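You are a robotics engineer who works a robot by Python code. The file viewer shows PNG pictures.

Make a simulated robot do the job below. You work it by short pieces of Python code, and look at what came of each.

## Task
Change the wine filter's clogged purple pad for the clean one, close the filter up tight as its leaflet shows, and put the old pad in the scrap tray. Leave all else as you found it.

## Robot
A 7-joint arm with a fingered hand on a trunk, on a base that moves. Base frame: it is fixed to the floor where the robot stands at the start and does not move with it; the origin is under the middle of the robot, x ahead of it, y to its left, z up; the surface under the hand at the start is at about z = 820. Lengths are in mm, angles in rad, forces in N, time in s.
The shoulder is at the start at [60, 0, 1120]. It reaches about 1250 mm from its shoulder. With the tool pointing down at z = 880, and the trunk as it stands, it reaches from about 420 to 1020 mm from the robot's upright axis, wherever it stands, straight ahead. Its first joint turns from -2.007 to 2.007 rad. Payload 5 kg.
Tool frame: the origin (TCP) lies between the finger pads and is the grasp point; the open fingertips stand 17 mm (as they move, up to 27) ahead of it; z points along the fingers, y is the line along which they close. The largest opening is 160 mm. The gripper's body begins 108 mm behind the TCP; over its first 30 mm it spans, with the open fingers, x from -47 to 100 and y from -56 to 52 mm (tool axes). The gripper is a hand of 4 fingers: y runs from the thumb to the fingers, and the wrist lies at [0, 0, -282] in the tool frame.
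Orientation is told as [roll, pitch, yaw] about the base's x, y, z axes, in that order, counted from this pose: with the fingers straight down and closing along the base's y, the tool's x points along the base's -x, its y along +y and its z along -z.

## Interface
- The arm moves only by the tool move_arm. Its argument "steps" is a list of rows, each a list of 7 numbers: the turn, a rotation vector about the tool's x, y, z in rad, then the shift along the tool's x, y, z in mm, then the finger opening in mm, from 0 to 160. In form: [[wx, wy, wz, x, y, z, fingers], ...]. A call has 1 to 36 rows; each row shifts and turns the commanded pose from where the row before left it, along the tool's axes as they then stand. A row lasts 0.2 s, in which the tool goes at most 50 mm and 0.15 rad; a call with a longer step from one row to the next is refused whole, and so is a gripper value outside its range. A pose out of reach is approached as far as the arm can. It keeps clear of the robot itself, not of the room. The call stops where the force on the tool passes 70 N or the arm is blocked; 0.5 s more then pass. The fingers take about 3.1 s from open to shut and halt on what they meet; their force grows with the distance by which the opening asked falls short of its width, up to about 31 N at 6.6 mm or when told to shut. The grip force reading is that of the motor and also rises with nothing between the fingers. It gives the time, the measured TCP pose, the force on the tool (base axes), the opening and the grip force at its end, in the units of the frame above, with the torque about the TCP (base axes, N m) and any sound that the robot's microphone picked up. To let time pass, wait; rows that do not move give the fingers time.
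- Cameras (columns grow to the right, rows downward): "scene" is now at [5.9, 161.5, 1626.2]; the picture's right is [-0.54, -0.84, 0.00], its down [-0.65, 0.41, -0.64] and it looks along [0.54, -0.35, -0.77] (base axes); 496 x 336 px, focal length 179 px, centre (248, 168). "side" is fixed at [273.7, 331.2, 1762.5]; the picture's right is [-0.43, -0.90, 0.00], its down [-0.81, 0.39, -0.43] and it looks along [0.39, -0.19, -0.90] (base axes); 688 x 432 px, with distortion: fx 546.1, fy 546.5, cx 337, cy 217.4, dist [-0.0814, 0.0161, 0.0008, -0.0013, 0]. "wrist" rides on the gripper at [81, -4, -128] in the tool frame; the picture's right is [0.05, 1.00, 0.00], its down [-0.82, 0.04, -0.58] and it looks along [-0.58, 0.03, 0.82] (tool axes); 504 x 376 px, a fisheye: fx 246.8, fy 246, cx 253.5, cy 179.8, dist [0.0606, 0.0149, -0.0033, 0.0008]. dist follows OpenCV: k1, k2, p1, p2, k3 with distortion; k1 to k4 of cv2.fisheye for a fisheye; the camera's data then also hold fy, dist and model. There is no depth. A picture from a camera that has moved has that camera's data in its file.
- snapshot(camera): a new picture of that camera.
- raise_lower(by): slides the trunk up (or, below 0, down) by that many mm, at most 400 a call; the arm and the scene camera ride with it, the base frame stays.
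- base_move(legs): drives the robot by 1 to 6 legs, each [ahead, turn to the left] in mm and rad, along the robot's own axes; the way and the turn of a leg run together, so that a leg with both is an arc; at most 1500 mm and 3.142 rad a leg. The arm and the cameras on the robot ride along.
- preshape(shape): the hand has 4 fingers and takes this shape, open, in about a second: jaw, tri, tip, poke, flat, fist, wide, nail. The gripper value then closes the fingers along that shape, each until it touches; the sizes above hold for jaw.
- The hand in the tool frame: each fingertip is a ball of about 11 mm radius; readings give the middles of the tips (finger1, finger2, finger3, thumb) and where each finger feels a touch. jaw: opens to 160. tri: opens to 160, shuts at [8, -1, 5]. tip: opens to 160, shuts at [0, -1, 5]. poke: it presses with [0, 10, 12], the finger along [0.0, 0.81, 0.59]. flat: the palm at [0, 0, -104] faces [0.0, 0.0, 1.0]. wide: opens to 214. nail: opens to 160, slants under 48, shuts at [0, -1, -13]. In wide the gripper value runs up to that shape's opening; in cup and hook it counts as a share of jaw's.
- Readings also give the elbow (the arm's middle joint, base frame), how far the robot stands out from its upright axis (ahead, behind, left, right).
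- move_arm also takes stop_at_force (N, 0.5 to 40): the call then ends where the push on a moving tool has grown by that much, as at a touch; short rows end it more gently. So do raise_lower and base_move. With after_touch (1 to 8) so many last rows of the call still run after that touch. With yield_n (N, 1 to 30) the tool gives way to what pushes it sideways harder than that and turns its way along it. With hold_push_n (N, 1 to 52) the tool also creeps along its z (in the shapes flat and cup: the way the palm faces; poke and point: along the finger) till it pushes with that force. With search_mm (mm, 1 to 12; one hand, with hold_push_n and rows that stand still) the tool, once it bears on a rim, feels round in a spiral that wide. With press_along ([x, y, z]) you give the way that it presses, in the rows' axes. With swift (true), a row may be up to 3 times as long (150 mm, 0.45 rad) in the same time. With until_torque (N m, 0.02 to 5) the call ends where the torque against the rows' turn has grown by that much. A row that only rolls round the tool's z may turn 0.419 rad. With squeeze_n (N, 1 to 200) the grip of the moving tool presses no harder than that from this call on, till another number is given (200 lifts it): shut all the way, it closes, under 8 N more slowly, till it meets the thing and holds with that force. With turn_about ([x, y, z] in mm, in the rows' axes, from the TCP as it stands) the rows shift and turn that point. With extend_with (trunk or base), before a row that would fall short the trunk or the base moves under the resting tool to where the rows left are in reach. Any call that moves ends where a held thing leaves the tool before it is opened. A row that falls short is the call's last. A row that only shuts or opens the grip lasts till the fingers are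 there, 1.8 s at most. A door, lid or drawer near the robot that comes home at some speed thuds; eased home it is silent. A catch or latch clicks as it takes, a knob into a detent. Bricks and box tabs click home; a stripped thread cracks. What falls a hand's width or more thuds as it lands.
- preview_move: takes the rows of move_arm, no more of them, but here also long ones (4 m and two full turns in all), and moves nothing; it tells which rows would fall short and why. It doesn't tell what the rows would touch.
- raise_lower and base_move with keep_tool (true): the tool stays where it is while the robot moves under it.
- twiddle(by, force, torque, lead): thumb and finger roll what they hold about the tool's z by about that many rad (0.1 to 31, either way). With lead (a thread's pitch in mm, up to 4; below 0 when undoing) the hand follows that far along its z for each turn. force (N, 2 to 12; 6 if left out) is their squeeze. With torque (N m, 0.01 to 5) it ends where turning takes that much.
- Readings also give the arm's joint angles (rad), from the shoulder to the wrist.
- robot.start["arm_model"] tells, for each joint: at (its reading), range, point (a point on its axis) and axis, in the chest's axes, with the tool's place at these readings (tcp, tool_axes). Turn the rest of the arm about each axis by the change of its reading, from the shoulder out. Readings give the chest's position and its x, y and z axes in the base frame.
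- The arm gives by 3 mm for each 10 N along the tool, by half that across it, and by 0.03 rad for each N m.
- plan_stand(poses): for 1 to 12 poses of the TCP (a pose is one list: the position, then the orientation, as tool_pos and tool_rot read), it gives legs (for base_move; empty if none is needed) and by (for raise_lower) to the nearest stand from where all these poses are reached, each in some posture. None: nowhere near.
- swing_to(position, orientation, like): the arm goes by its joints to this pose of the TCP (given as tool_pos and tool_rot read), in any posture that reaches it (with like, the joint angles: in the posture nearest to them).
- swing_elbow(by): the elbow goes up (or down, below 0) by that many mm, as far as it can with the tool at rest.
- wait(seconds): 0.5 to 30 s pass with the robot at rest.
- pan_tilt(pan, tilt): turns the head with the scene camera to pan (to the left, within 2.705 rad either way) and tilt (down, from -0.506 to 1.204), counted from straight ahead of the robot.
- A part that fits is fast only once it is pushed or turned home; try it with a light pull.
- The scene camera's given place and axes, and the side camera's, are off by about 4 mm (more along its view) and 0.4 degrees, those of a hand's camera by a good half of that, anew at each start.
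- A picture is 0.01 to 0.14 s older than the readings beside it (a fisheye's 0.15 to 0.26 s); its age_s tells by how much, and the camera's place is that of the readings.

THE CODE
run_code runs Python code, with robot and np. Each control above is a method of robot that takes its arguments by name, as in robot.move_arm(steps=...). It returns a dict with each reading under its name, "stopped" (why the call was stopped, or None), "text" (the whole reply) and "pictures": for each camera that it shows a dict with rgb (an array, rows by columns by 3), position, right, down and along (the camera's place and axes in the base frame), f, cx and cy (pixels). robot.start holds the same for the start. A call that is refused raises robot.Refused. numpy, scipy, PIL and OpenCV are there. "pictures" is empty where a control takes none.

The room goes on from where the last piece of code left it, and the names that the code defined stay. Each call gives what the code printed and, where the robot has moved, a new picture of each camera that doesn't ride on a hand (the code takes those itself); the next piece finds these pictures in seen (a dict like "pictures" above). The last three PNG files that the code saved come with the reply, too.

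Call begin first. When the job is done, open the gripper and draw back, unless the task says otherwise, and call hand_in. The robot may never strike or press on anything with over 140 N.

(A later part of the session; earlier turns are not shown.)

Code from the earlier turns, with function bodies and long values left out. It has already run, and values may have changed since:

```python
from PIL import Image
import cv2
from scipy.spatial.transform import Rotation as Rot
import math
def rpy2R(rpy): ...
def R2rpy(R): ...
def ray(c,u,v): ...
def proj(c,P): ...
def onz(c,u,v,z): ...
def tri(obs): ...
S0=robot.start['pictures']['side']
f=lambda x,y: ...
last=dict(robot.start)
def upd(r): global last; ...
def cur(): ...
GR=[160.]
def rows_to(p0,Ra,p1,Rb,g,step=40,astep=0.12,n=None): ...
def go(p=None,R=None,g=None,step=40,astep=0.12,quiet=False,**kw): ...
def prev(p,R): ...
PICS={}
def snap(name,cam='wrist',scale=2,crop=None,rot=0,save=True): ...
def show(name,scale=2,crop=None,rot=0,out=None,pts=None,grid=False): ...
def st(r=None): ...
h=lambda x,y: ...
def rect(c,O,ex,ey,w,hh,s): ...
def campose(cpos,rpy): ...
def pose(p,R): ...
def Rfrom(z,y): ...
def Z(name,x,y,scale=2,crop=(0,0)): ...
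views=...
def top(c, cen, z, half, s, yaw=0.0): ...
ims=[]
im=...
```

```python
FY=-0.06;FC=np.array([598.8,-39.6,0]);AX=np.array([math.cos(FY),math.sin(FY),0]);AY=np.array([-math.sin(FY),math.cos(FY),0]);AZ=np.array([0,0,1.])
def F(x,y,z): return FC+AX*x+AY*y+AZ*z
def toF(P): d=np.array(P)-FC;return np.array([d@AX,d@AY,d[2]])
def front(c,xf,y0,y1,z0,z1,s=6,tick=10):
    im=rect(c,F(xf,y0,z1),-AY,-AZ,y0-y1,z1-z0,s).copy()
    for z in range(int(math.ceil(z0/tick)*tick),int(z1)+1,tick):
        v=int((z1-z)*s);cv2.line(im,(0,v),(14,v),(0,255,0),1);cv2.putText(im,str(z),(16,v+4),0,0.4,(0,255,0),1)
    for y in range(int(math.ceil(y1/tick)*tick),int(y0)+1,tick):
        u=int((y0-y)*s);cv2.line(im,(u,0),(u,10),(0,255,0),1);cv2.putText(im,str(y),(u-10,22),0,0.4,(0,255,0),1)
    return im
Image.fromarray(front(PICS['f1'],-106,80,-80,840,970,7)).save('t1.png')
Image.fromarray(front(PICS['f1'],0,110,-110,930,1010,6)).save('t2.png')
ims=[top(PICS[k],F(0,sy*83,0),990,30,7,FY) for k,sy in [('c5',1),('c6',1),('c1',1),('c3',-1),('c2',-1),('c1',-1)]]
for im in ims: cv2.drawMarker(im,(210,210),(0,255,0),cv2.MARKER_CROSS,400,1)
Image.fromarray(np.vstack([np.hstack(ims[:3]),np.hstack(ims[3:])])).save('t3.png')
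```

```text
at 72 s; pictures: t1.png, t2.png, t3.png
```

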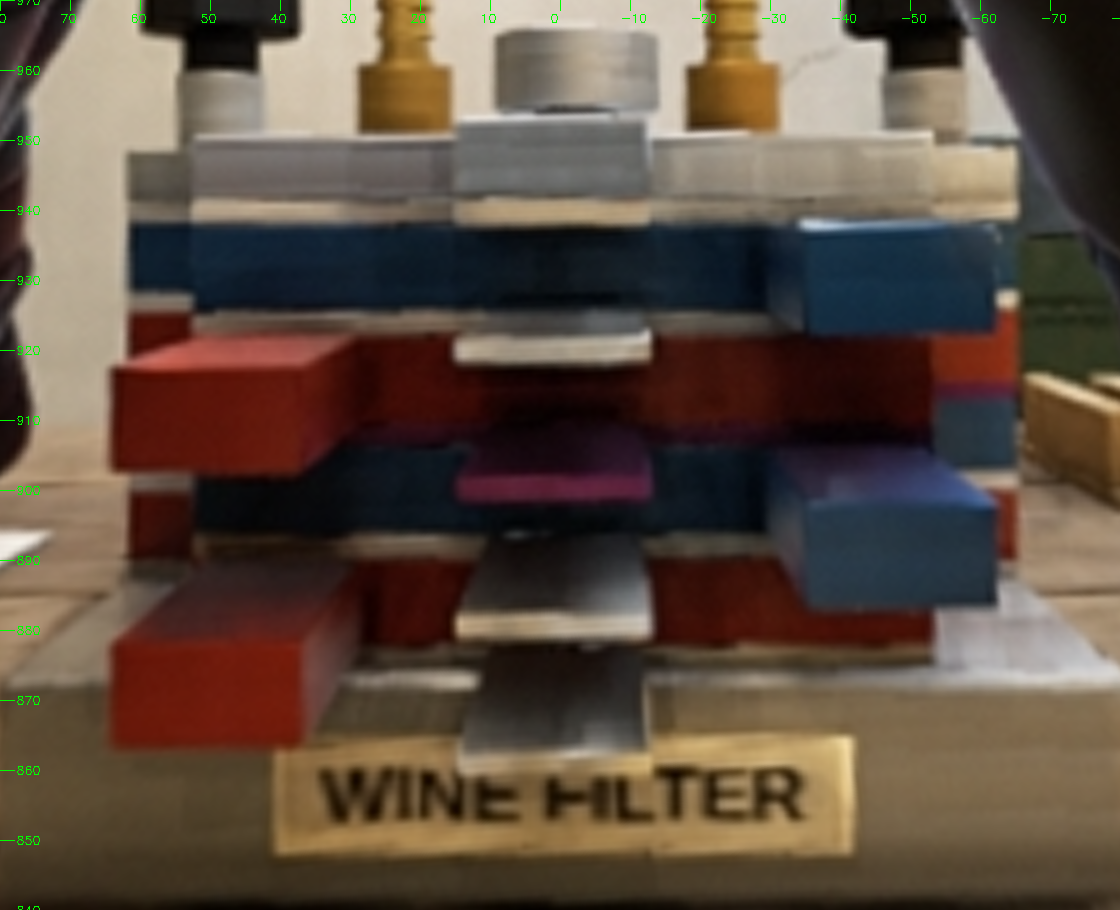

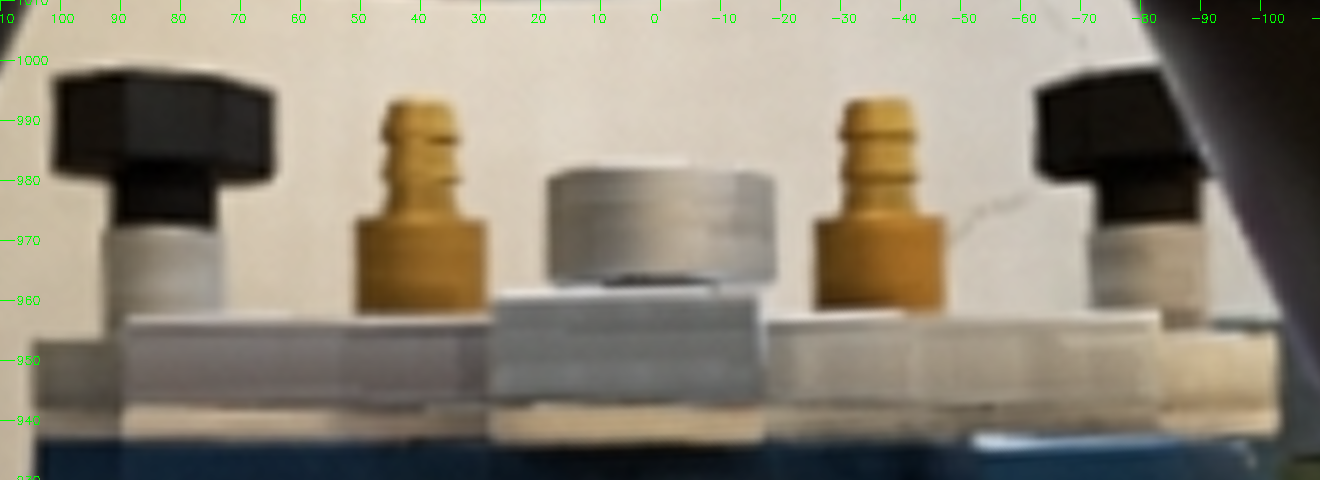

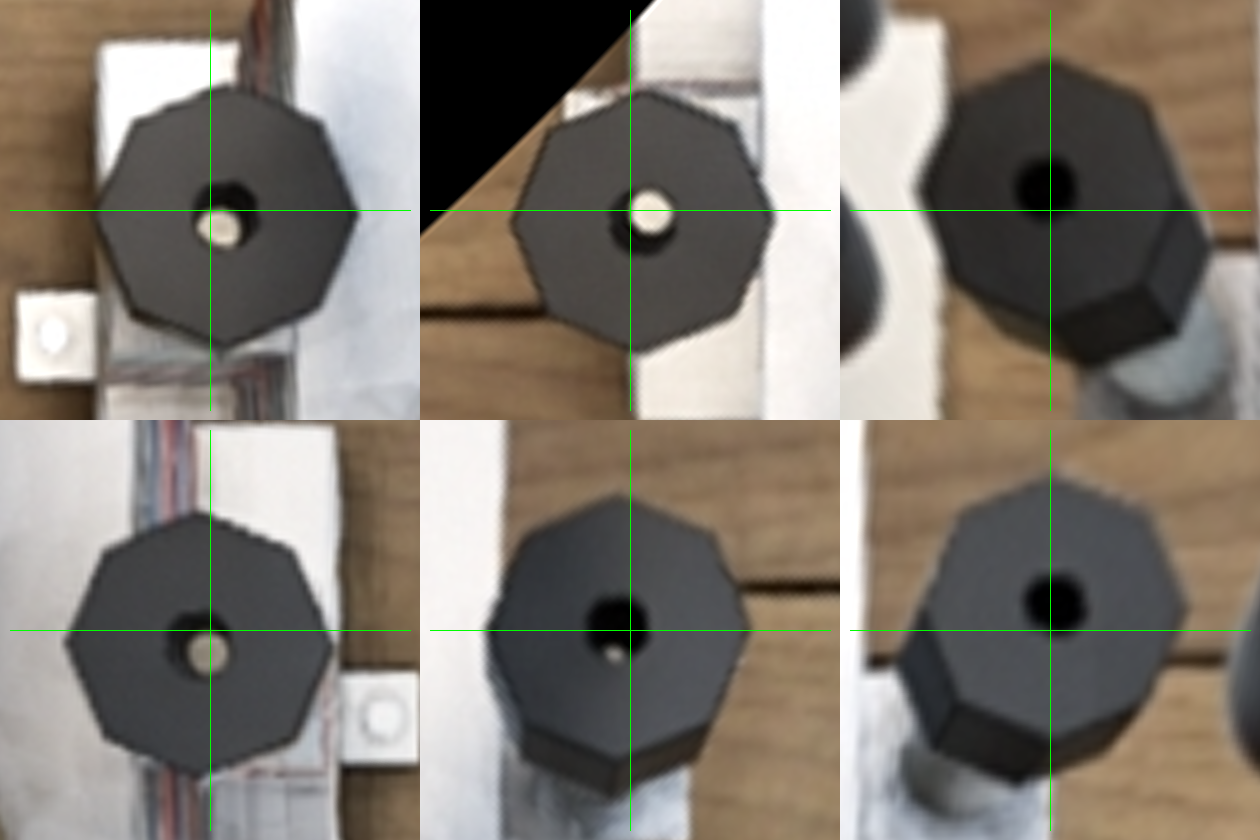

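```python
from scipy.optimize import least_squares
from scipy.ndimage import map_coordinates, gaussian_filter1d
def camM(c): return np.stack([c['right'],c['down'],c['along']],1)
def adj(c,m,w=None):
    M=camM(c);d=dict(c)
    pos=np.array(c['position'])+M@m[:3];M=M@Rot.from_rotvec(m[3:6]).as_matrix()
    if w is not None:
        pos=pos+w[:3];M=Rot.from_rotvec(w[3:]).as_matrix()@M
    d['position']=pos;d['right'],d['down'],d['along']=M.T
    return d
def find_edges(c,P,T,search=3.,minG=12):
    # P: points, T: tangents (3D) -> measured pixel, normal, ok
    uv=proj(c,P);t=proj(c,P+T*0.5)-uv;t/=np.linalg.norm(t,axis=1,keepdims=True);n=np.stack([-t[:,1],t[:,0]],1)
    s=np.arange(-search-1.5,search+1.51,0.25)
    im=c['rgb'].astype(float);prof=0
    for k in (-1,0,1):
        q=uv[:,None,:]+s[None,:,None]*n[:,None,:]+k*t[:,None,:]
        prof=prof+np.stack([map_coordinates(im[...,ch],[q[...,1],q[...,0]],order=1,mode='nearest') for ch in range(3)],-1)/3
    g=np.linalg.norm(gaussian_filter1d(prof,2,axis=1,order=1),axis=2)*4/1.732
    gw=g*np.exp(-0.5*(s/(search*1.0))**2);gw[:,:6]=0;gw[:,-6:]=0
    i=gw.argmax(1);ar=np.arange(len(i));i=np.clip(i,2,len(s)-3)
    for _ in range(2):
        i=i+(g[ar,i+1]>g[ar,i]).astype(int)-((g[ar,i-1]>g[ar,i])&(g[ar,i+1]<=g[ar,i])).astype(int);i=np.clip(i,1,len(s)-2)
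    a,b,cc=g[ar,i-1],g[ar,i],g[ar,i+1];off=np.clip(0.5*(a-cc)/np.minimum(a-2*b+cc,-1e-6),-1,1)
    d=s[i]+off*0.25
    H,W=im.shape[:2]
    ok=(b>minG)&(abs(d)<search)&(uv[:,0]>4)&(uv[:,0]<W-4)&(uv[:,1]>4)&(uv[:,1]<H-4)
    return uv+d[:,None]*n,n,ok
def seg(a,b,n,m=0.1):
    a=np.array(a,float);b=np.array(b,float);t=np.linspace(m,1-m,n)[:,None]
    return a+(b-a)*t,np.repeat(((b-a)/np.linalg.norm(b-a))[None],n,0)
def cat(L): return np.vstack([x[0] for x in L]),np.vstack([x[1] for x in L])
def Rz(a): return Rot.from_euler('z',a).as_matrix()
def model(q,kind):
    cx,cy,yw,zt,hs,tl,tw,zk,rk,yk,aL,aR,pit,th,xkL,xkR,ykR=q
    if kind=='top':
        L=[seg((hs,-hs,zt),(hs,-25,zt),5),seg((hs,25,zt),(hs,hs,zt),5)]
        for s in (1,-1):
            L+=[seg((hs,s*hs,zt),(30,s*hs,zt),4),seg((-hs,s*hs,zt),(-25,s*hs,zt),4),seg((-hs,s*hs,zt),(-hs,s*tw,zt),5),seg((-hs,s*tw,zt),(-tl,s*tw,zt),4)]
        L+=[seg((-tl,-tw,zt),(-tl,tw,zt),4)]
        for x0,y0,a0 in ((xkL,yk,aL),(xkR,-ykR,aR)):
            for k in range(8):
                a=a0+k*np.pi/4;b=a+np.pi/4
                L.append(seg((x0+rk*np.cos(a),y0+rk*np.sin(a),zk),(x0+rk*np.cos(b),y0+rk*np.sin(b),zk),2,0.3))
    else:
        L=[]
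        zb=zt-th  # underside of the top pad
        for k in range(5):
            L.append(seg((-tl,-tw,zb-k*pit),(-tl,tw,zb-k*pit),4))
            L+= [seg((-tl,s*tw,zb-k*pit),(-tl,s*tw,zb-k*pit+4),1,0.5) for s in (1,-1)]
        L.append(seg((-tl,-tw,zt),(-tl,tw,zt),4))
    P,T=cat(L);R=Rz(yw)
    return P@R.T+[cx,cy,0],T@R.T
names=['a1','a2','c0','c1','c2','c3','c4','c5','c6','c7','f2','f1']
kinds=['top']*11+['front']
q=np.array([598.8,-39.6,-0.06,951,66,106,14,993,18.7,83,0,0,19.5,15.5,0,0,83]);m=np.zeros(6);w=np.zeros((len(names),6))
for it,sr in enumerate([4,3,2,1.5]):
    obs=[find_edges(adj(PICS[n],m,w[i]),*model(q,kinds[i]),search=sr) for i,n in enumerate(names)]
    def res(x):
        q_=x[:17];m_=x[17:23];w_=x[23:].reshape(-1,6);out=[]
        Ms={k:model(q_,k)[0] for k in ('top','front')}
        for i,n in enumerate(names):
            uv=proj(adj(PICS[n],m_,w_[i]),Ms[kinds[i]]);me,nr,ok=obs[i]
            e=((uv-me)*nr).sum(1)[ok]/0.4
            out.append(np.sign(e)*np.sqrt(np.log1p(e*e)))
        out.append((w_/np.array([.3,.3,.3,.001,.001,.001])).ravel());out.append(m_/np.array([2,2,2,.004,.004,.004]))
        return np.concatenate(out)
    sol=least_squares(res,np.r_[q,m,w.ravel()],x_scale=np.r_[[1,1,.01,1,1,1,1,1,1,1,.05,.05,1,1,1,1,1],[1,1,1,.003,.003,.003]*(1+len(names))],max_nfev=12)
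    q=sol.x[:17];m=sol.x[17:23];w=sol.x[23:].reshape(-1,6)
    print(sol.cost,[round(float(x),3) for x in q],m*[1,1,1,1e3,1e3,1e3])
print(w*[1,1,1,1e3,1e3,1e3])
```

```text
240.65648372218928 [597.462, -40.145, -0.063, 952.071, 65.552, 105.302, 13.91, 993.914, 18.829, 81.695, -0.006, 0.003, 19.492, 14.899, -0.077, 0.109, 81.49] [-1.21 -1.29 -0.66 -4.67  2.59  4.26]
211.9167187142067 [597.426, -40.131, -0.063, 951.631, 65.526, 105.201, 13.92, 993.527, 18.825, 81.645, -0.0, 0.009, 19.596, 14.688, -0.062, 0.039, 81.466] [-1.36 -1.57 -0.21 -4.65  3.14  4.42]
184.34621249918501 [597.43, -40.126, -0.063, 951.607, 65.537, 105.225, 13.92, 993.529, 18.804, 81.667, 0.0, 0.01, 19.605, 14.682, -0.06, 0.045, 81.51] [-1.34 -1.62 -0.25 -4.79  3.09  4.39]
169.91109455474518 [597.437, -40.121, -0.063, 951.591, 65.55, 105.243, 13.922, 993.53, 18.795, 81.68, -0.001, 0.009, 19.607, 14.659, -0.046, 0.051, 81.523] [-1.37 -1.65 -0.29 -4.88  3.22  4.35]
[[-0.14 -0.04 -0.42 -0.11  0.64 -0.28]
 [ 0.04  0.49  0.54  0.95 -1.34  1.55]
 [ 0.17 -0.48 -0.02 -0.91 -0.78 -1.49]
 [-0.77  0.24 -0.35  0.37  2.27  0.3 ]
 [ 0.06 -0.25  0.3   0.14 -0.6  -0.75]
 [ 0.35  0.21 -0.12  0.38 -0.55  0.33]
 [-0.05  0.1  -0.3   0.05  0.63  0.39]
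 [ 0.42 -0.32  0.2  -1.1  -0.93  0.14]
 [ 0.01 -0.32  0.78 -1.7   0.37  0.25]
 [-0.31  0.37  0.11  0.9   0.66 -0.28]
 [ 0.16  0.29 -0.48  0.76  2.1   0.42]
 [ 0.06 -0.29 -0.22 -0.09  0.41 -0.55]]
at 72 s; pictures: none, as the robot has not moved
```

```python
MOUNT=m.copy()
FY=-0.063;FC=np.array([597.44,-40.12,0]);AX=np.array([math.cos(FY),math.sin(FY),0]);AY=np.array([-math.sin(FY),math.cos(FY),0])
for k in list(PICS):
    if PICS[k].get('model')=='fisheye': PICS[k]=adj(PICS[k],MOUNT)
# camera in tool frame (mean)
ks=[k for k in PICS if 'tool' in PICS[k] and PICS[k].get('model')=='fisheye']
CT=np.mean([PICS[k]['tool'][1].T@(PICS[k]['position']-PICS[k]['tool'][0]) for k in ks],0)
CR=Rot.from_matrix([PICS[k]['tool'][1].T@camM(PICS[k]) for k in ks]).mean().as_matrix()
print(CT,CR)
def snap(name,cam='wrist',scale=2,crop=None,rot=0,save=True):
    c=robot.snapshot(camera=cam)['pictures'][cam]
    if cam=='wrist': c=adj(c,MOUNT)
    c['tool']=cur(); PICS[name]=c
    if save: show(name,scale,crop,rot)
    return c
def intool(c):
    d=dict(c);d['position']=CT;d['right'],d['down'],d['along']=CR.T;return d
go([560,-40,1120],[0,0,-1.6],quiet=True)
go([520,-200,1120],[0,0,-0.063])
def grip(g,n=2,**kw):
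    GR[0]=float(g);return upd(robot.move_arm(steps=[[0,0,0,0,0,0,float(g)]]*n,**kw))
def handview(c,x=0,s=3):
    im=rect(intool(c),np.array([x,-130,-110.]),np.array([0,1.,0]),np.array([0,0,1.]),260,150,s).copy()
    for y in range(-120,121,20): cv2.line(im,(int((y+130)*s),0),(int((y+130)*s),im.shape[0]),(0,255,0) if y else (255,0,0),1)
    for z in range(-100,41,20): cv2.line(im,(0,int((z+110)*s)),(im.shape[1],int((z+110)*s)),(0,255,0) if z else (255,0,0),1)
    return im
ims=[];raw=[]
for sh,g in [('jaw',131),('tri',131),('tip',131),('tip',34),('nail',34),('nail',15)]:
    if sh!=last['shape']: upd(robot.preshape(shape=sh))
    r=grip(g,3);print(sh,r['gripper_width'],r['fingertips'])
    c=snap('h_%s%d'%(sh,g),save=False);ims.append(handview(c));raw.append(c['rgb'])
Image.fromarray(np.vstack([np.hstack(ims[i:i+2]) for i in (0,2,4)])).save('t1.png')
Image.fromarray(np.vstack([np.hstack(raw[i:i+2]) for i in (0,2,4)])).save('t2.png')
```

```text
[  82.54   -5.49 -126.83] [[ 0.05 -0.81 -0.58]
 [ 1.    0.04  0.03]
 [-0.01 -0.58  0.81]]
t 78.2 pos [ 519.3 -199.3 1119. ] rot [-0.001, 0.001, -0.062] F [ 0.1  1.1 -0.8] T [-0.05  0.01  0.03] w 160.1 gf 0.0  
jaw 129.7 [[30.5, 74.7, 5.9], [0.5, 74.9, 6.4], [-30.4, 74.8, 5.6], [-0.2, -78.0, 4.6]]
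tri 131.0 [[29.8, 76.2, 7.2], [0.1, 76.3, 6.7], [-29.9, 121.6, -11.8], [-0.1, -77.9, 3.4]]
tip 130.1 [[29.8, 124.8, -14.7], [0.0, 76.6, 6.3], [-29.7, 118.9, -8.8], [0.6, -77.4, 4.6]]
tip 36.0 [[30.2, 123.1, -13.3], [-0.3, 27.2, 6.2], [-30.6, 122.1, -11.6], [-0.3, -30.2, 4.4]]
nail 34.6 [[29.8, 124.7, -14.4], [0.6, 26.9, -12.0], [-30.1, 115.9, -6.3], [-0.4, -29.7, -14.2]]
nail 15.1 [[29.8, 124.7, -14.4], [0.3, 17.6, -12.0], [-30.5, 123.9, -15.1], [-0.2, -21.3, -13.8]]
at 95 s; pictures: scene, side, t1.png, t2.png
```

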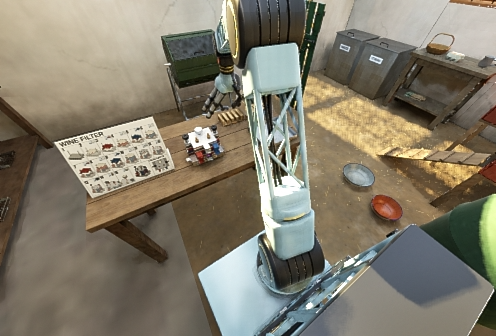

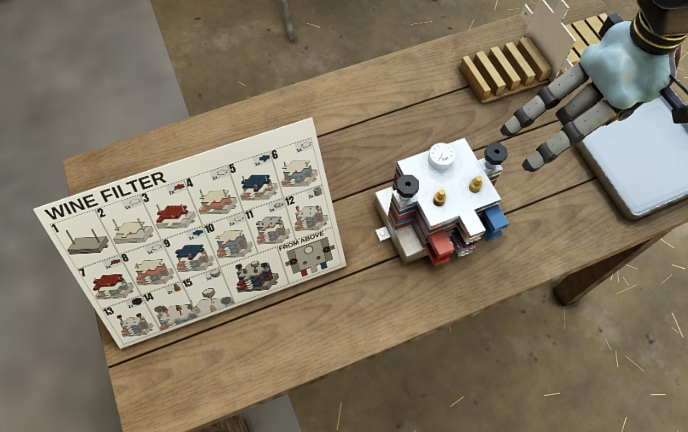

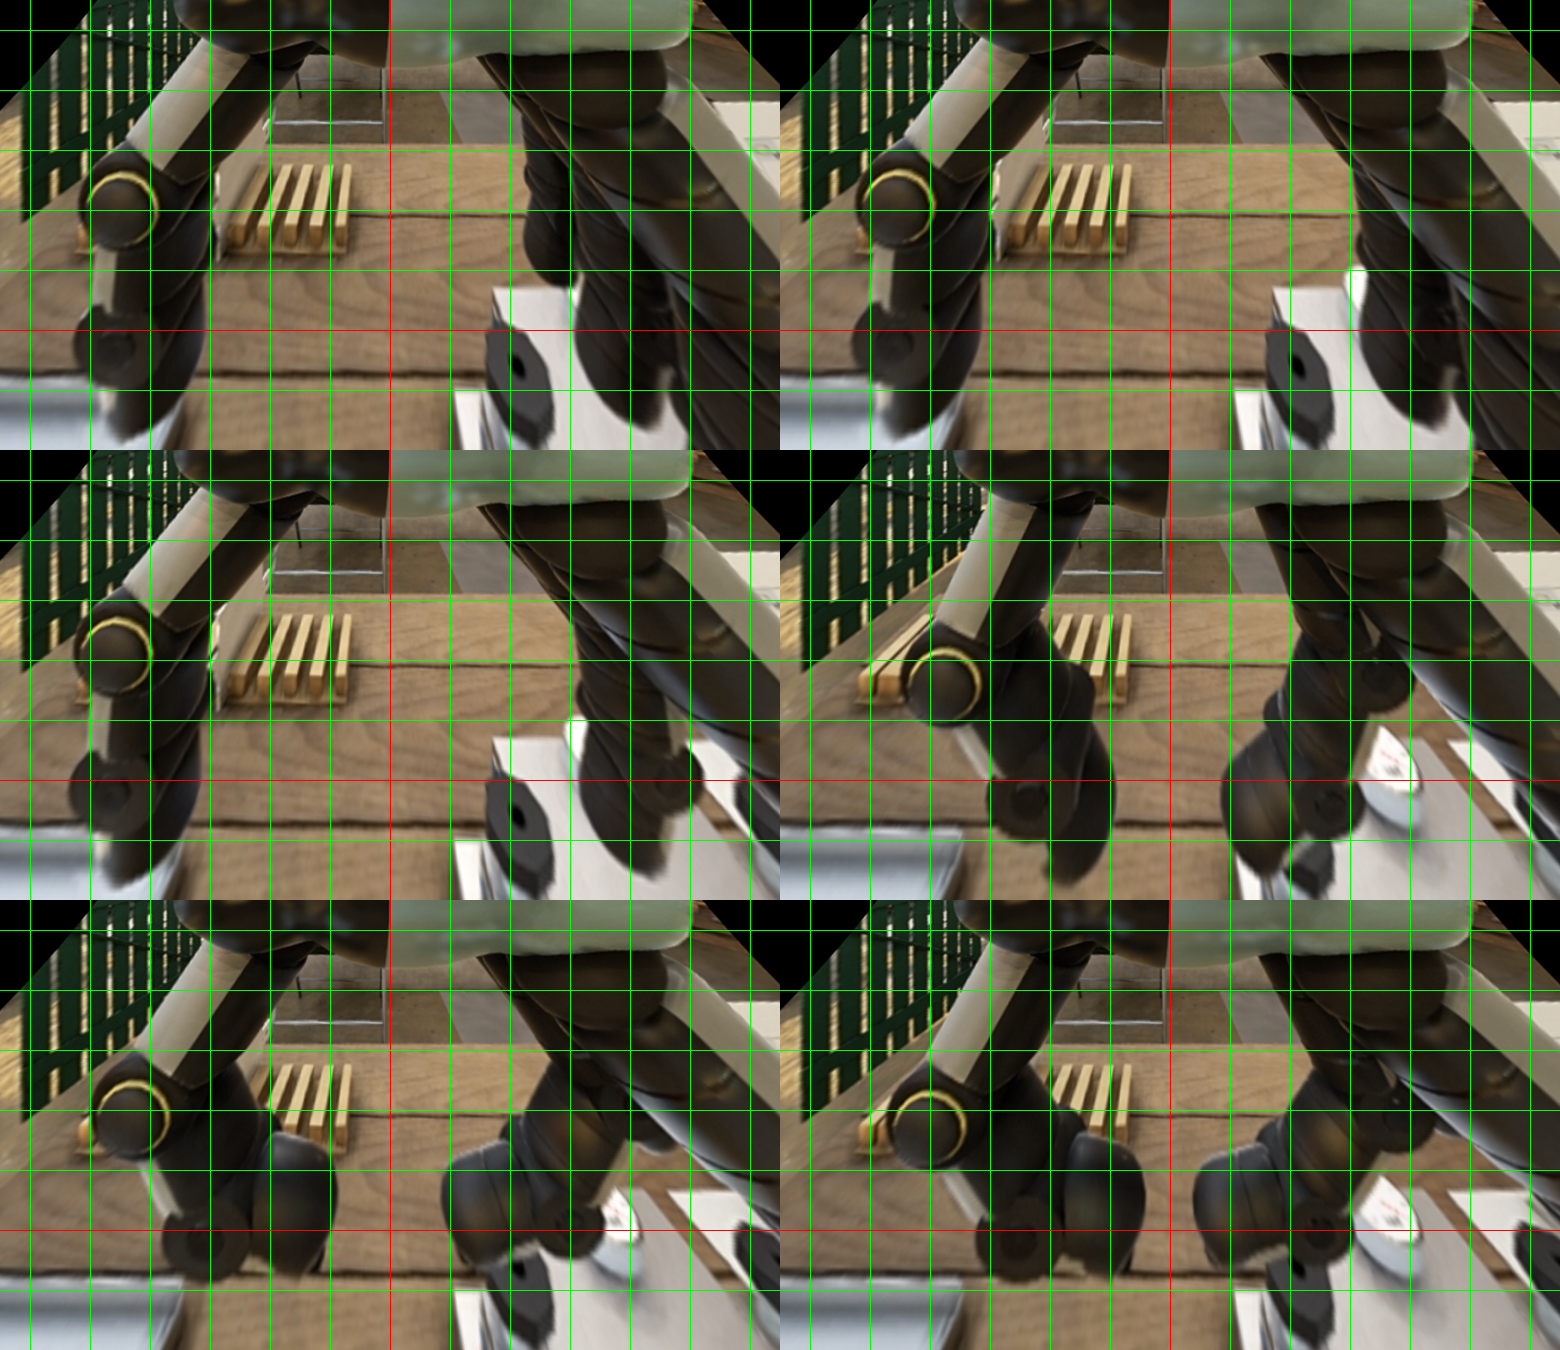

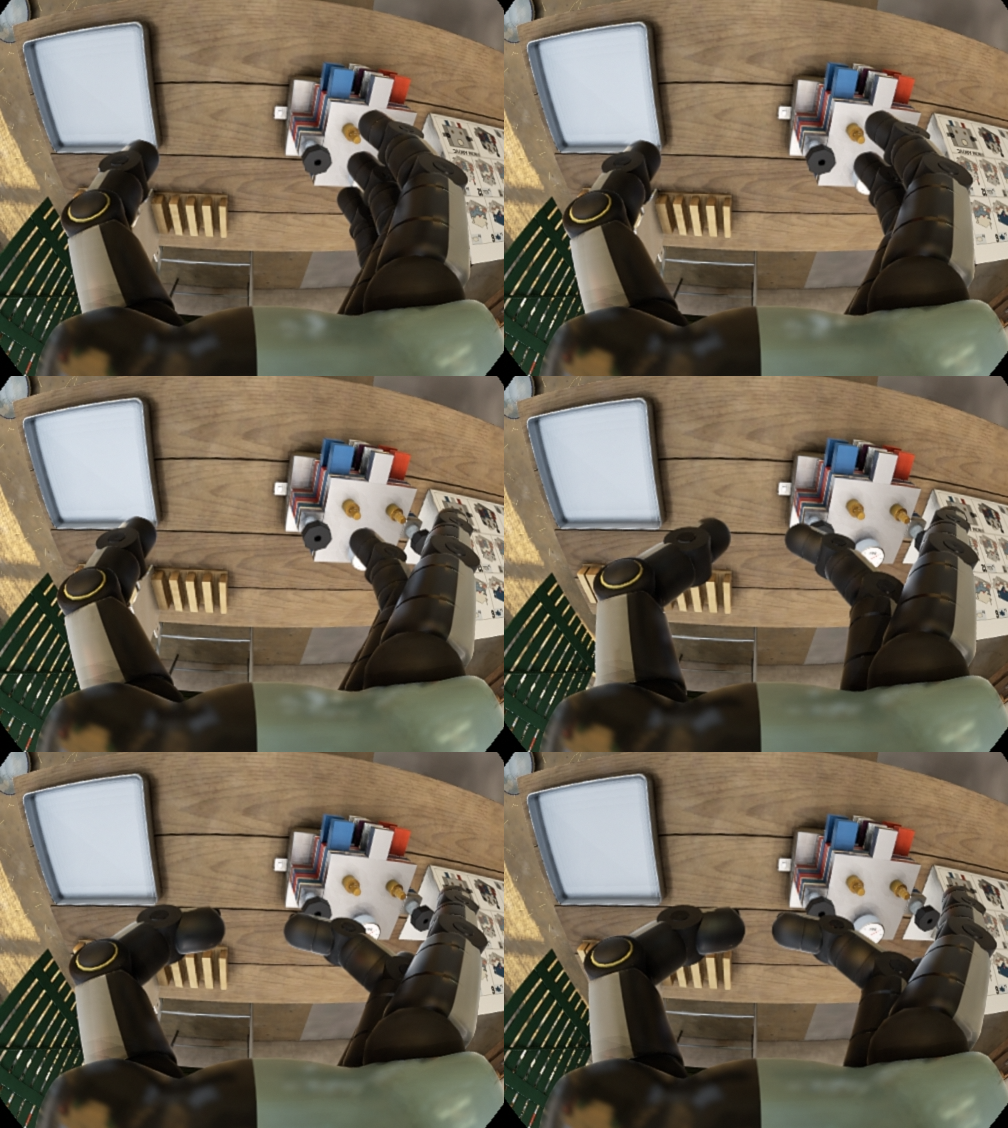

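```python
upd(robot.preshape(shape='jaw'));GR[0]=160.
al=np.array(S0['along']);dn=np.array(S0['down']);rt=np.array(S0['right'])
d=al*math.cos(.15)-dn*math.sin(.15)
Ph=np.array(S0['position'])+470*d
zz=np.cross(rt,d);zz*=np.sign(zz[0]);Rh=np.stack([d,np.cross(zz,d),zz],1)
print(Ph,R2rpy(Rh))
go([480,0,1300],[0,-0.5,-0.1])
prev(Ph,Rh)
```

```text
[ 511.87  217.4  1373.64] [-3.14 -0.97  2.7 ]
t 97.6 pos [ 480.3    0.2 1298.5] rot [-0.004, -0.505, -0.098] F [ 1.   0.1 -0.7] T [ 0.03  0.03 -0.03] w 159.6 gf 0.0  
every row is in reach
fingertips at the last pose, as now bent (base frame): [[569.0, 290.0, 1355.0], [554.0, 297.0, 1380.0], [538.0, 304.0, 1405.0], [474.0, 132.0, 1378.0]]
at 98 s; pictures: scene, side
```

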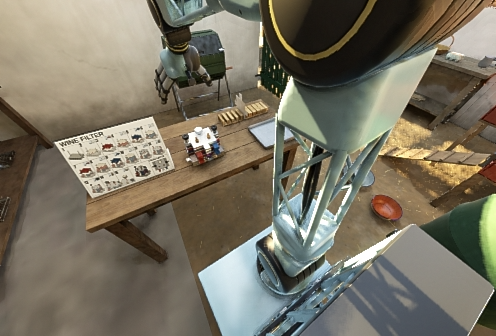

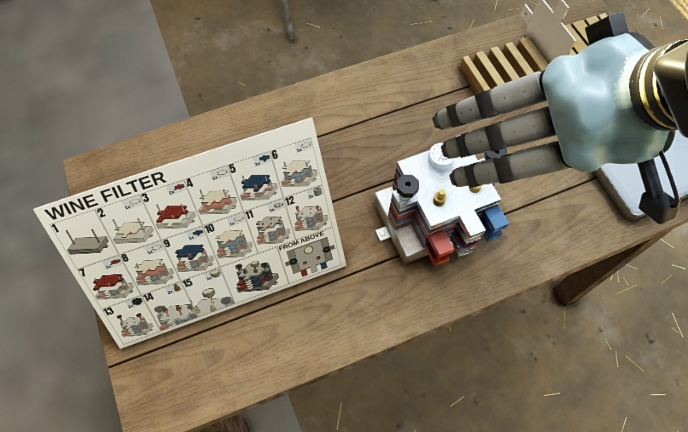

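```python
go(Ph,Rh);print(last['joint angles'])
def sidehand(x=0,s=3):
    c=snap('sh',cam='side',save=False);P,R=cur()
    im=rect(c,P+R@np.array([x,-130,-130.]),R[:,1],R[:,2],260,170,s).copy()
    for y in range(-120,121,20): cv2.line(im,(int((y+130)*s),0),(int((y+130)*s),im.shape[0]),(0,200,0) if y else (255,0,0),1)
    for z in range(-120,41,20): cv2.line(im,(0,int((z+130)*s)),(im.shape[1],int((z+130)*s)),(0,200,0) if z else (255,0,0),1)
    for t in last['fingertips']:
        u=proj(c,P+R@np.array(t))[0];o,d=ray(c,*u);o=R.T@(o-P);d=R.T@d;qq=o+d*(x-o[0])/d[0]
        cv2.circle(im,(int((qq[1]+130)*s),int((qq[2]+130)*s)),int(11*s),(255,255,0),1)
    return im
ims=[]
for sh,g in [('jaw',150),('jaw',131),('tip',34),('tip',4),('nail',28),('nail',4)]:
    if sh!=last['shape']: upd(robot.preshape(shape=sh))
    r=grip(g,3);print(sh,r['gripper_width'],r['fingertips'])
    ims.append(sidehand())
Image.fromarray(np.vstack([np.hstack(ims[i:i+2]) for i in (0,2,4)])).save('t1.png')
```

```text
t 101.3 pos [ 510.3  217.1 1375.7] rot [3.136, -0.979, 2.707] F [0.1 0.4 0. ] T [0.01 0.01 0.01] w 159.6 gf 0.0  
[-0.213, 0.463, 0.471, 2.066, -2.45, 1.888, 0.871]
jaw 150.0 [[29.6, 85.9, 7.5], [0.6, 86.1, 6.0], [-29.7, 85.1, 5.9], [0.2, -86.6, 3.6]]
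jaw 130.4 [[29.6, 75.3, 5.6], [-0.1, 76.4, 5.9], [-29.5, 76.2, 6.0], [0.2, -78.4, 4.6]]
tip 34.0 [[30.4, 123.4, -14.3], [0.0, 27.0, 6.1], [-30.0, 123.3, -14.2], [0.3, -29.5, 3.7]]
tip 2.9 [[29.9, 123.6, -13.2], [-0.1, 12.2, 6.4], [-29.5, 118.6, -10.1], [-0.2, -14.7, 4.3]]
nail 29.4 [[29.5, 120.5, -11.9], [0.0, 23.5, -11.6], [-29.4, 123.6, -13.5], [-0.2, -27.1, -12.9]]
nail 4.9 [[30.3, 120.1, -10.9], [0.1, 12.4, -12.0], [-29.4, 123.6, -13.5], [-0.6, -15.2, -13.8]]
at 117 s; pictures: scene, side, t1.png
```

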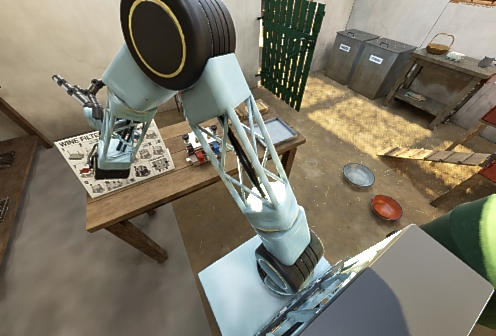

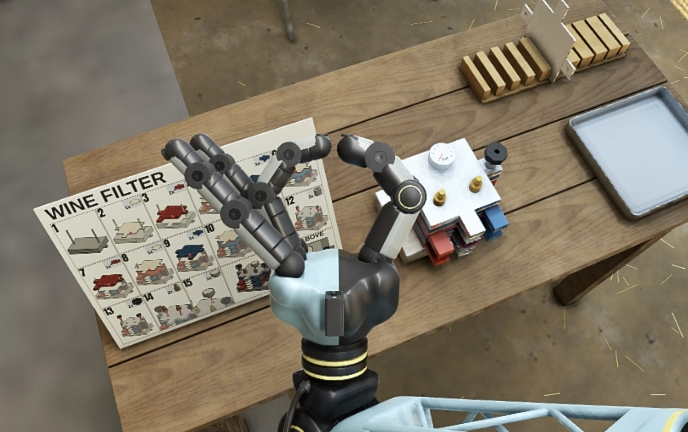

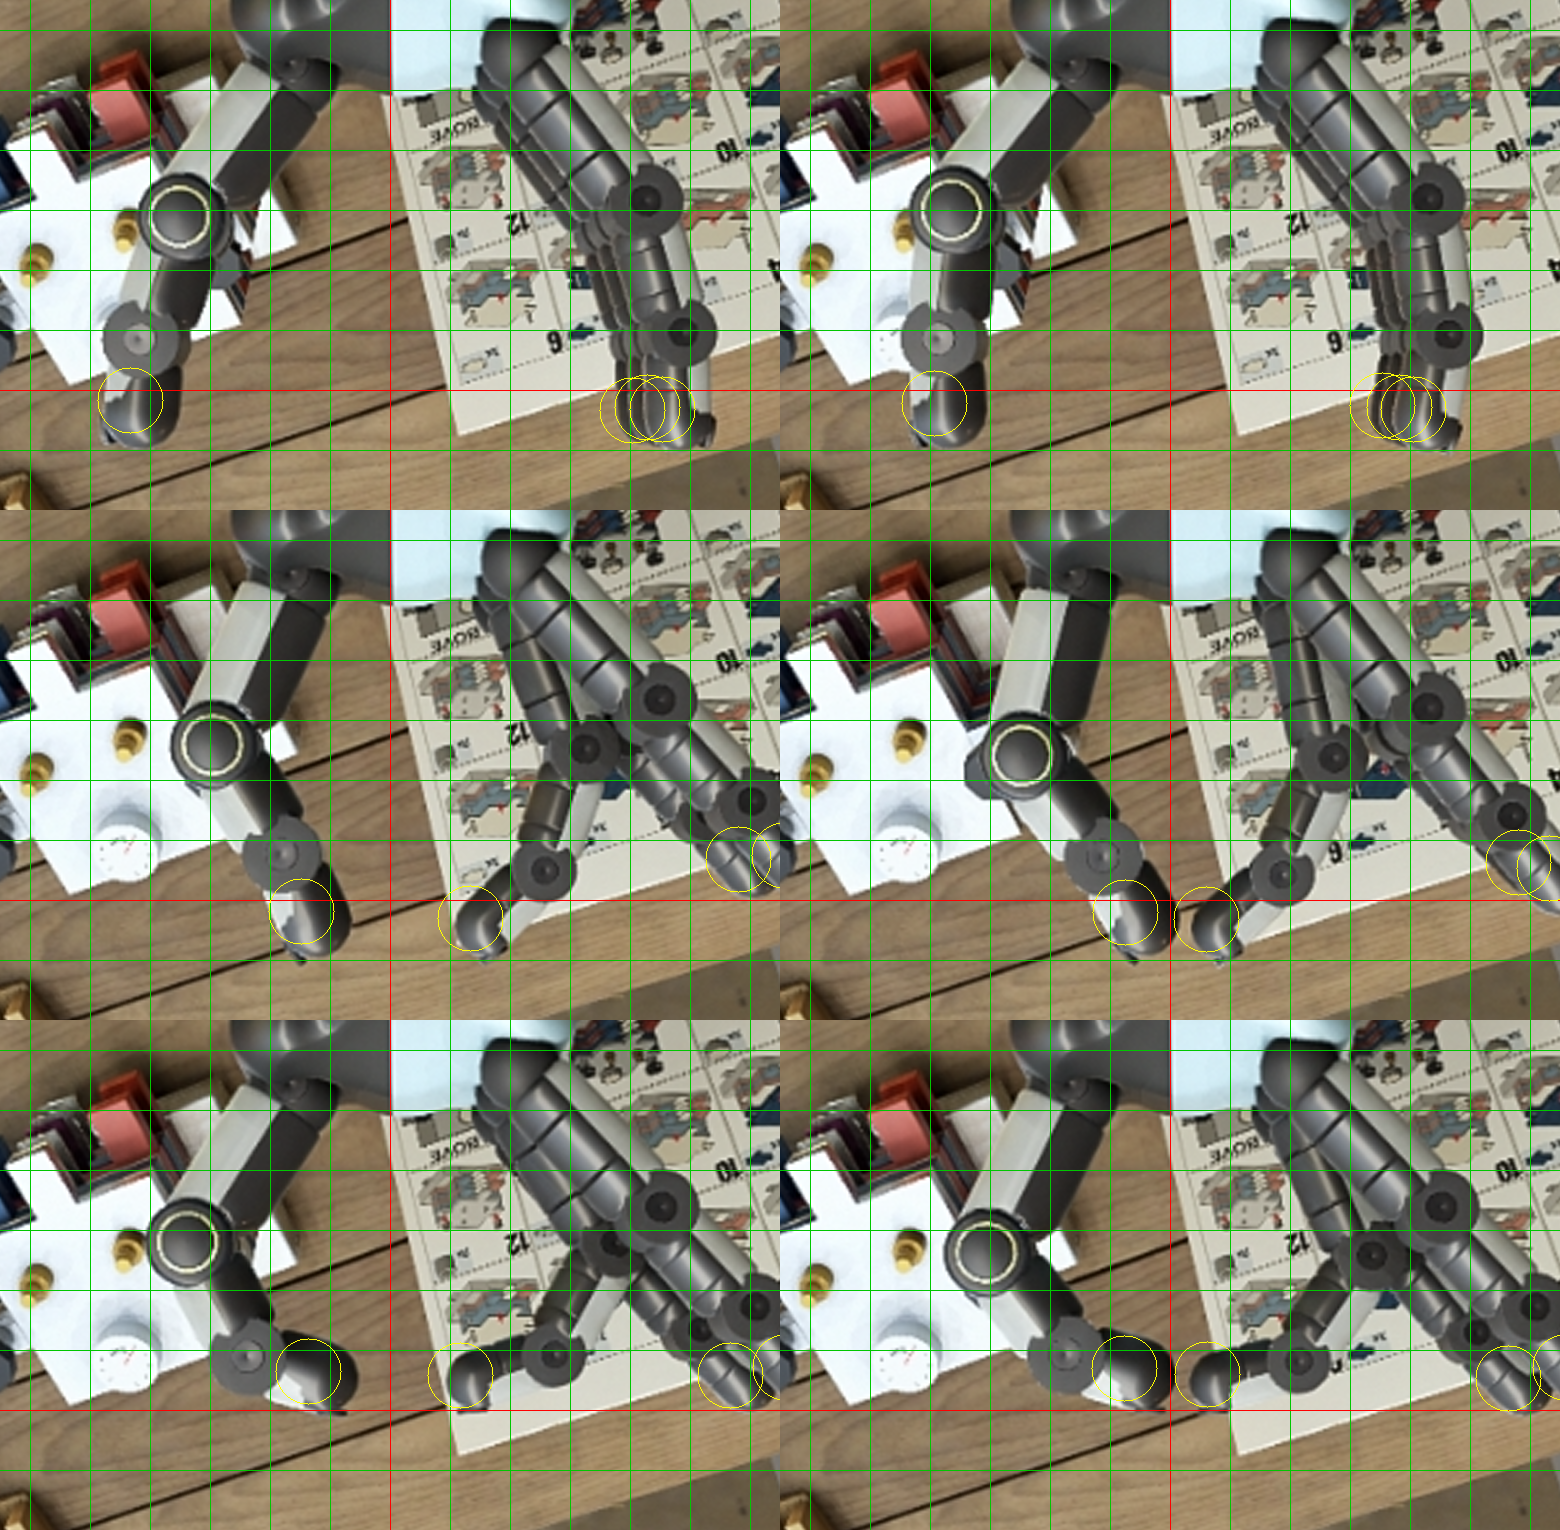

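```python
upd(robot.preshape(shape='tip'));GR[0]=160.
go([480,0,1300],[0,-0.5,-0.1],quiet=True)
go([590,-120,1100],[0,0,-1.634],g=60);print(last['joint angles'])
def campose_tool(c=None):
    c=c or snap('_',save=False)
    R=camM(c)@CR.T;U,_,Vt=np.linalg.svd(R);R=U@Vt
    return np.array(c['position'])-R@CT,R
CMD=[None,None]
def sync():
    P,R=campose_tool();P2,R2=cur()
    CMD[0]=0.6*P+0.4*P2;CMD[1]=Rot.from_matrix([R,R2]).mean(weights=[.6,.4]).as_matrix()
def mv(p=None,R=None,g=None,step=40,astep=0.12,quiet=False,n=None,tail=0,**kw):
    p0,Ra=CMD
    p1=p0 if p is None else np.array(p,float)
    Rb=Ra if R is None else (np.array(R) if np.ndim(R)==2 else rpy2R(R))
    if g is not None: GR[0]=float(g)
    rows=rows_to(p0,Ra,p1,Rb,GR[0],step,astep,n)+[[0,0,0,0,0,0,GR[0]]]*tail
    for i in range(0,len(rows),36):
        r=upd(robot.move_arm(steps=rows[i:i+36],**kw))
        if r['stopped']: break
    short=any('reach' in k for k in r)
    if r['stopped'] or short or 'yield_n' in kw or 'hold_push_n' in kw: sync()
    else: CMD[0],CMD[1]=p1,Rb
    if not quiet or r['stopped'] or short: st(r)
    return r
def err():
    P,R=campose_tool();P2,R2=cur()
    e=np.r_[P-CMD[0],Rot.from_matrix(R@CMD[1].T).as_rotvec()*1e3];e2=np.r_[P2-CMD[0],Rot.from_matrix(R2@CMD[1].T).as_rotvec()*1e3]
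    return e,e2
sync()
for d in [(0,0,0),(10,0,0),(0,0,0),(-10,0,0),(0,0,0),(0,10,0),(0,0,0),(0,-10,0),(0,0,0),(0,0,10),(0,0,0),(0,0,-10),(0,0,0),(0.5,0,0),(1,0,0),(1.5,0,0),(2,0,0)]:
    mv(np.array([590,-120,1100])+d,[0,0,-1.634],quiet=True,tail=2)
    print(d,*err())
```

```text
t 124.8 pos [ 589.2 -120.6 1100. ] rot [-0.006, -0.003, -1.637] F [-0.6 -0.5  0. ] T [ 0.02 -0.01  0.  ] w 60.1 gf 0.1  
[-0.021, 0.609, -0.286, 1.351, 0.169, 1.211, -0.211]
(0, 0, 0) [-0.82 -0.85 -0.16  5.14  1.26  8.99] [ 0.1   0.5  -0.1   5.93 -1.35 10.  ]
(10, 0, 0) [ 1.15  0.01  0.06  4.85 -0.47  9.6 ] [ 0.8   1.3  -0.1   6.05  0.65 10.  ]
(0, 0, 0) [-0.94 -0.31 -1.09  5.44  0.27  8.5 ] [ 0.4  -0.3  -1.9   5.93 -1.35 10.  ]
(-10, 0, 0) [ 1.29 -0.51 -1.99  5.43 -0.78  8.44] [ 3.3  -0.4  -2.2   5.93 -1.35 10.  ]
(0, 0, 0) [ 0.13 -0.82 -0.42  4.57 -0.11  8.68] [-0.1  -0.9  -0.1   5.93 -1.35 10.  ]
(0, 10, 0) [ 0.15 -0.67 -1.22  3.43 -0.17  7.59] [ 0.5  -2.1  -2.2   3.94 -1.23 10.  ]
(0, 0, 0) [0.98 0.19 0.11 5.44 1.59 9.51] [ 1.4   0.4  -1.5   5.93 -1.35 10.  ]
(0, -10, 0) [-0.42 -0.58 -0.63  7.25  1.76  7.41] [ 1.4  -0.5  -1.4   5.93 -1.35 10.  ]
(0, 0, 0) [ 0.66  0.35 -0.43  5.94  0.64  9.  ] [ 0.7  -1.1  -1.2   3.94 -1.23 10.  ]
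(0, 0, 10) [ 0.74  0.17 -0.14  6.07 -0.61  9.33] [ 0.3  -0.2  -1.8   5.93 -1.35 10.  ]
(0, 0, 0) [0.16 0.47 0.06 6.08 0.91 8.28] [ 1.7   0.2  -0.5   5.93 -1.35 10.  ]
(0, 0, -10) [ 1.76  0.93 -0.41  5.79 -0.81 10.49] [ 0.3   0.8   0.9   5.93 -1.35 10.  ]
(0, 0, 0) [ 1.17  0.91 -1.84  4.83  1.02  7.25] [ 1.8  -0.8  -1.1   5.93 -1.35 10.  ]
(0.5, 0, 0) [ 0.71  0.92 -1.74  4.9   0.8   7.39] [ 1.3  -0.8  -1.    5.93 -1.35 10.  ]
(1, 0, 0) [ 0.11  0.92 -1.74  4.86  0.75  7.39] [ 0.8  -0.8  -1.    5.93 -1.35 10.  ]
(1.5, 0, 0) [-0.78  0.43 -0.61  5.8   0.28 10.4 ] [-0.2   0.1   0.4   5.93 -1.35 10.  ]
(2, 0, 0) [-1.08  0.42 -0.81  5.72  0.28 10.4 ] [-0.5   0.1   0.2   5.93 -1.35 10.  ]
at 137 s; pictures: scene, side
```

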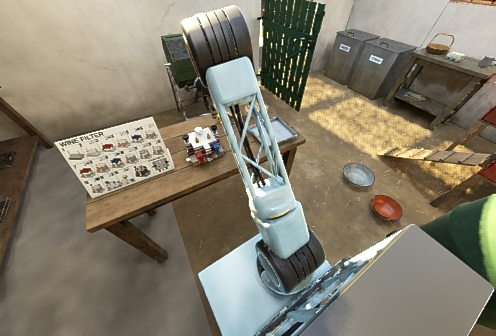

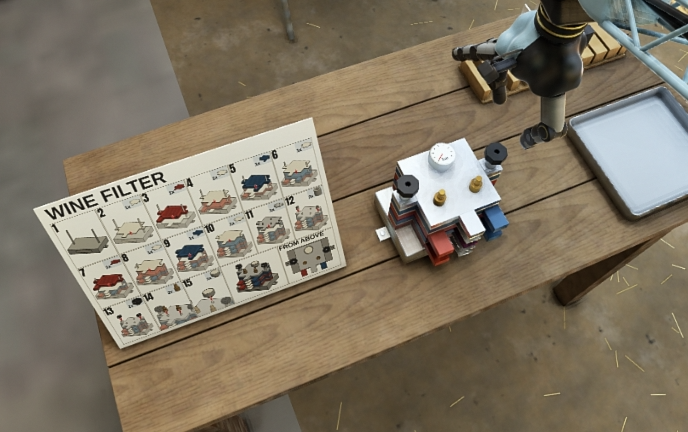

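```python
def fix(k=0.7,n=1):
    # fold the measured error into the commanded-pose estimate and go to the same aim again
    for i in range(n):
        P,R=CMD;e,e2=err();e=0.6*e+0.4*e2
        CMD[0]=P+k*e[:3];CMD[1]=Rot.from_rotvec(k*e[3:]/1e3).as_matrix()@R
        mv(P,R,quiet=True,tail=1)
    return err()
KY=FY-np.pi/2
KR=F(0,-81.55,0);KL=F(0,81.65,0)
print(fix(0.6))
mv(KR+[0,0,1030],[0,0,KY+0.393],g=56)
print(fix(0.5))
r=mv(KR+[0,0,991.5],stop_at_force=4)
print(err())
snap('k',save=False);show('k',3,(100,60,420,300),pts=[KR+[0,0,993.5]])
```

```text
(array([ 0.47, -0.33, -0.39,  0.52, -7.97, -0.76]), array([-0.2 ,  0.  ,  0.1 , -1.37, -5.93,  1.  ]))
t 139.3 pos [ 593.9 -120.8 1029.1] rot [-0.001, 0.001, -1.238] F [0.1 0.3 0.5] T [ 0.01  0.   -0.02] w 55.9 gf 0.1  
(array([ 0.46, -0.27,  0.38,  3.34,  0.62,  0.52]), array([ 1.69, -1.79,  0.2 ,  1.27, -0.62,  1.8 ]))
t 142.2 pos [ 593.9 -122.4  991.7] rot [-0.001, 0.001, -1.239] F [-0.2 -0.1 -0.8] T [ 0.01 -0.01 -0.02] w 55.9 gf 0.1  
(array([ 1.07, -0.56,  0.54,  2.51,  0.75,  0.93]), array([ 1.59, -0.89,  0.2 ,  0.62,  1.27,  1.8 ]))
at 142 s; pictures: scene, side, k.png
```

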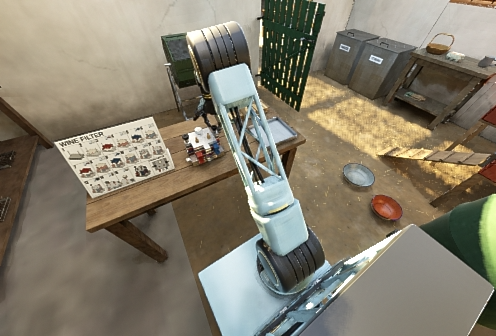

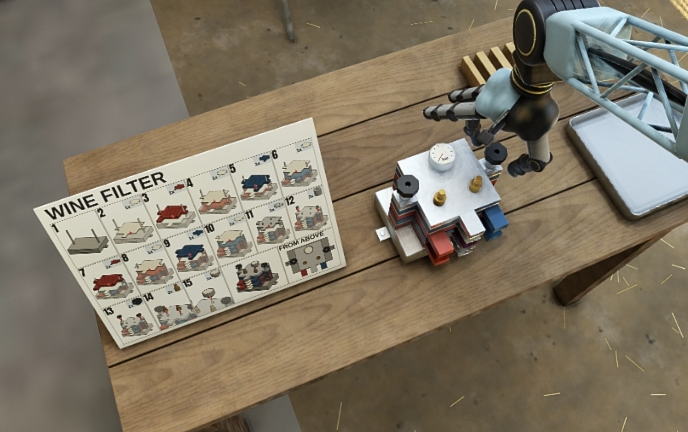

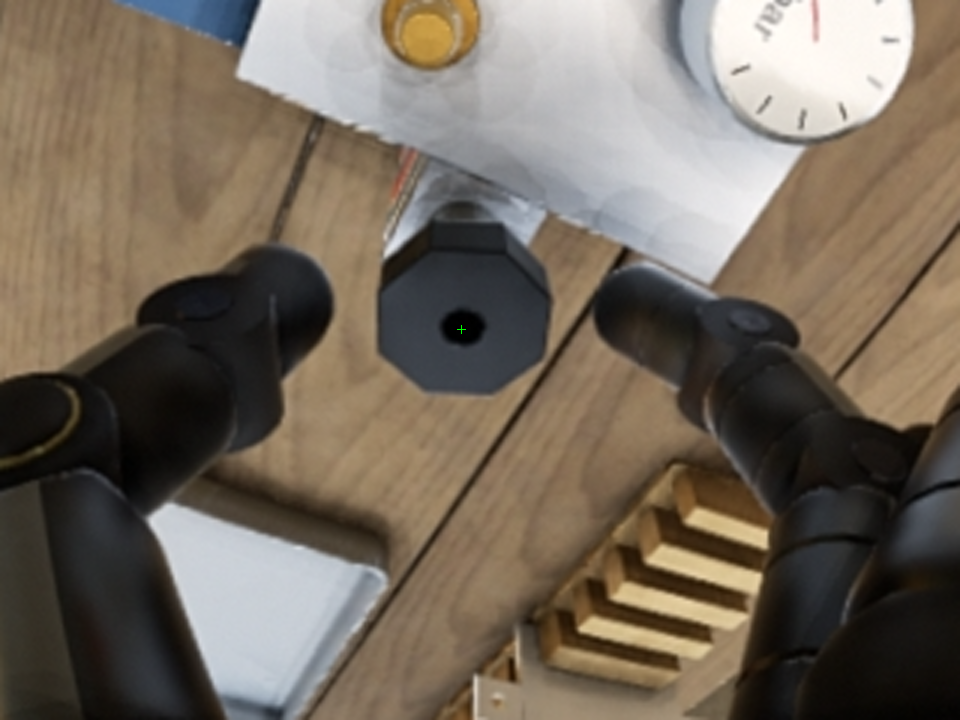

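```python
r=grip(0,3,squeeze_n=200);st();print(r['text'])
def knobfit(c,P0,a0=0.,iters=(4,2,1.5)):
    x=np.array([P0[0],P0[1],P0[2],a0],float)
    def mod(x):
        L=[]
        for k in range(8):
            a=x[3]+k*np.pi/4;b=a+np.pi/4
            L.append(seg((x[0]+18.8*np.cos(a),x[1]+18.8*np.sin(a),x[2]),(x[0]+18.8*np.cos(b),x[1]+18.8*np.sin(b),x[2]),4,0.2))
        return cat(L)
    for sr in iters:
        me,nr,ok=find_edges(c,*mod(x),search=sr,minG=3)
        s=least_squares(lambda y:((proj(c,mod(y)[0])-me)*nr).sum(1)[ok],x,loss='cauchy',f_scale=0.4);x=s.x
    return x,s.cost,int(ok.sum())
yaw=KY+0.393
for i in range(10):
    yaw+=0.04
    r=mv(None,[0,0,yaw],quiet=True)
    print(round(r['tool_rot'][2],3),r['wrist_torque'],r['contact_force'],r['gripper_width'],[k for k in r if 'sound' in k or 'heard' in k])
snap('k',save=False);show('k',3,(100,60,420,300),pts=[KR+[0,0,993.5]])
```

```text
t 144.4 pos [ 594.7 -122.   991.8] rot [0.001, 0.001, -1.239] F [ 0.3 -0.2 -0.2] T [ 0.01 -0.04 -0.01] w 30.3 gf 30.8  
    mean force : [0.16, -0.02, 0.11]
    touch : [None, [0.2, 16.5, 4.9], None, [0.2, -19.7, 2.8]]
time_s: 144.4
tool_pos: [594.7, -122.0, 991.8]
tool_rot: [0.001, 0.001, -1.239]
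contact_force: [0.3, -0.2, -0.2]
mean force: [0.16, -0.02, 0.11]
wrist_torque: [0.01, -0.04, -0.01]
gripper_width: 30.3
grasp_force: 30.8
shape: tip
fingertips: [[30.2, 104.4, -0.1], [0.0, 24.0, 6.2], [-30.2, 101.8, 0.7], [-0.3, -28.1, 2.9]]
touch: [-, [0.2, 16.5, 4.9], -, [0.2, -19.7, 2.8]]
joint angles: [0.04, 0.695, -0.19, 1.44, 0.145, 1.021, -0.593]
elbow: [191.0, -23.2, 1477.5]
joints allow a turn about the tool's z of: [4.189, -3.142]
trunk travel left (down, up): [-475.0, 515.0]
robot x, y, heading: [-222.2, -3.9, 0.001]
stands out: [937.0, 310.0, 350.0, 350.0]
chest position: [-220.0, -0.2, 1120.8]
chest axes: [[1.0, 0.0011, -0.0002], [-0.0011, 1.0, 0.0], [0.0002, 0.0, 1.0]]
head pan, tilt: [-0.567, 0.869]
-1.208 [0.01, -0.06, -0.05] [1.7, -0.9, 0.9] 30.6 []
-1.167 [0.03, -0.05, -0.1] [0.3, -1.0, -0.1] 30.6 []
-1.127 [0.0, -0.03, -0.09] [1.9, -1.1, 0.2] 30.6 []
-1.087 [0.04, -0.07, -0.07] [1.7, -0.8, 0.4] 30.6 []
-1.051 [0.01, -0.04, -0.31] [1.3, -1.3, 0.5] 30.6 []
-1.016 [0.04, 0.0, -0.33] [3.3, -0.9, -0.4] 30.6 []
-0.983 [0.09, -0.08, -0.59] [3.4, 0.2, -0.1] 30.6 []
-0.944 [0.18, -0.17, -0.68] [2.4, 1.2, 0.7] 30.5 []
-0.901 [0.38, -0.27, -0.48] [2.4, 0.2, 0.4] 30.4 []
-0.863 [0.46, -0.29, -0.6] [1.5, -0.5, -0.3] 30.3 []
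at 150 s; pictures: scene, side, k.png
```

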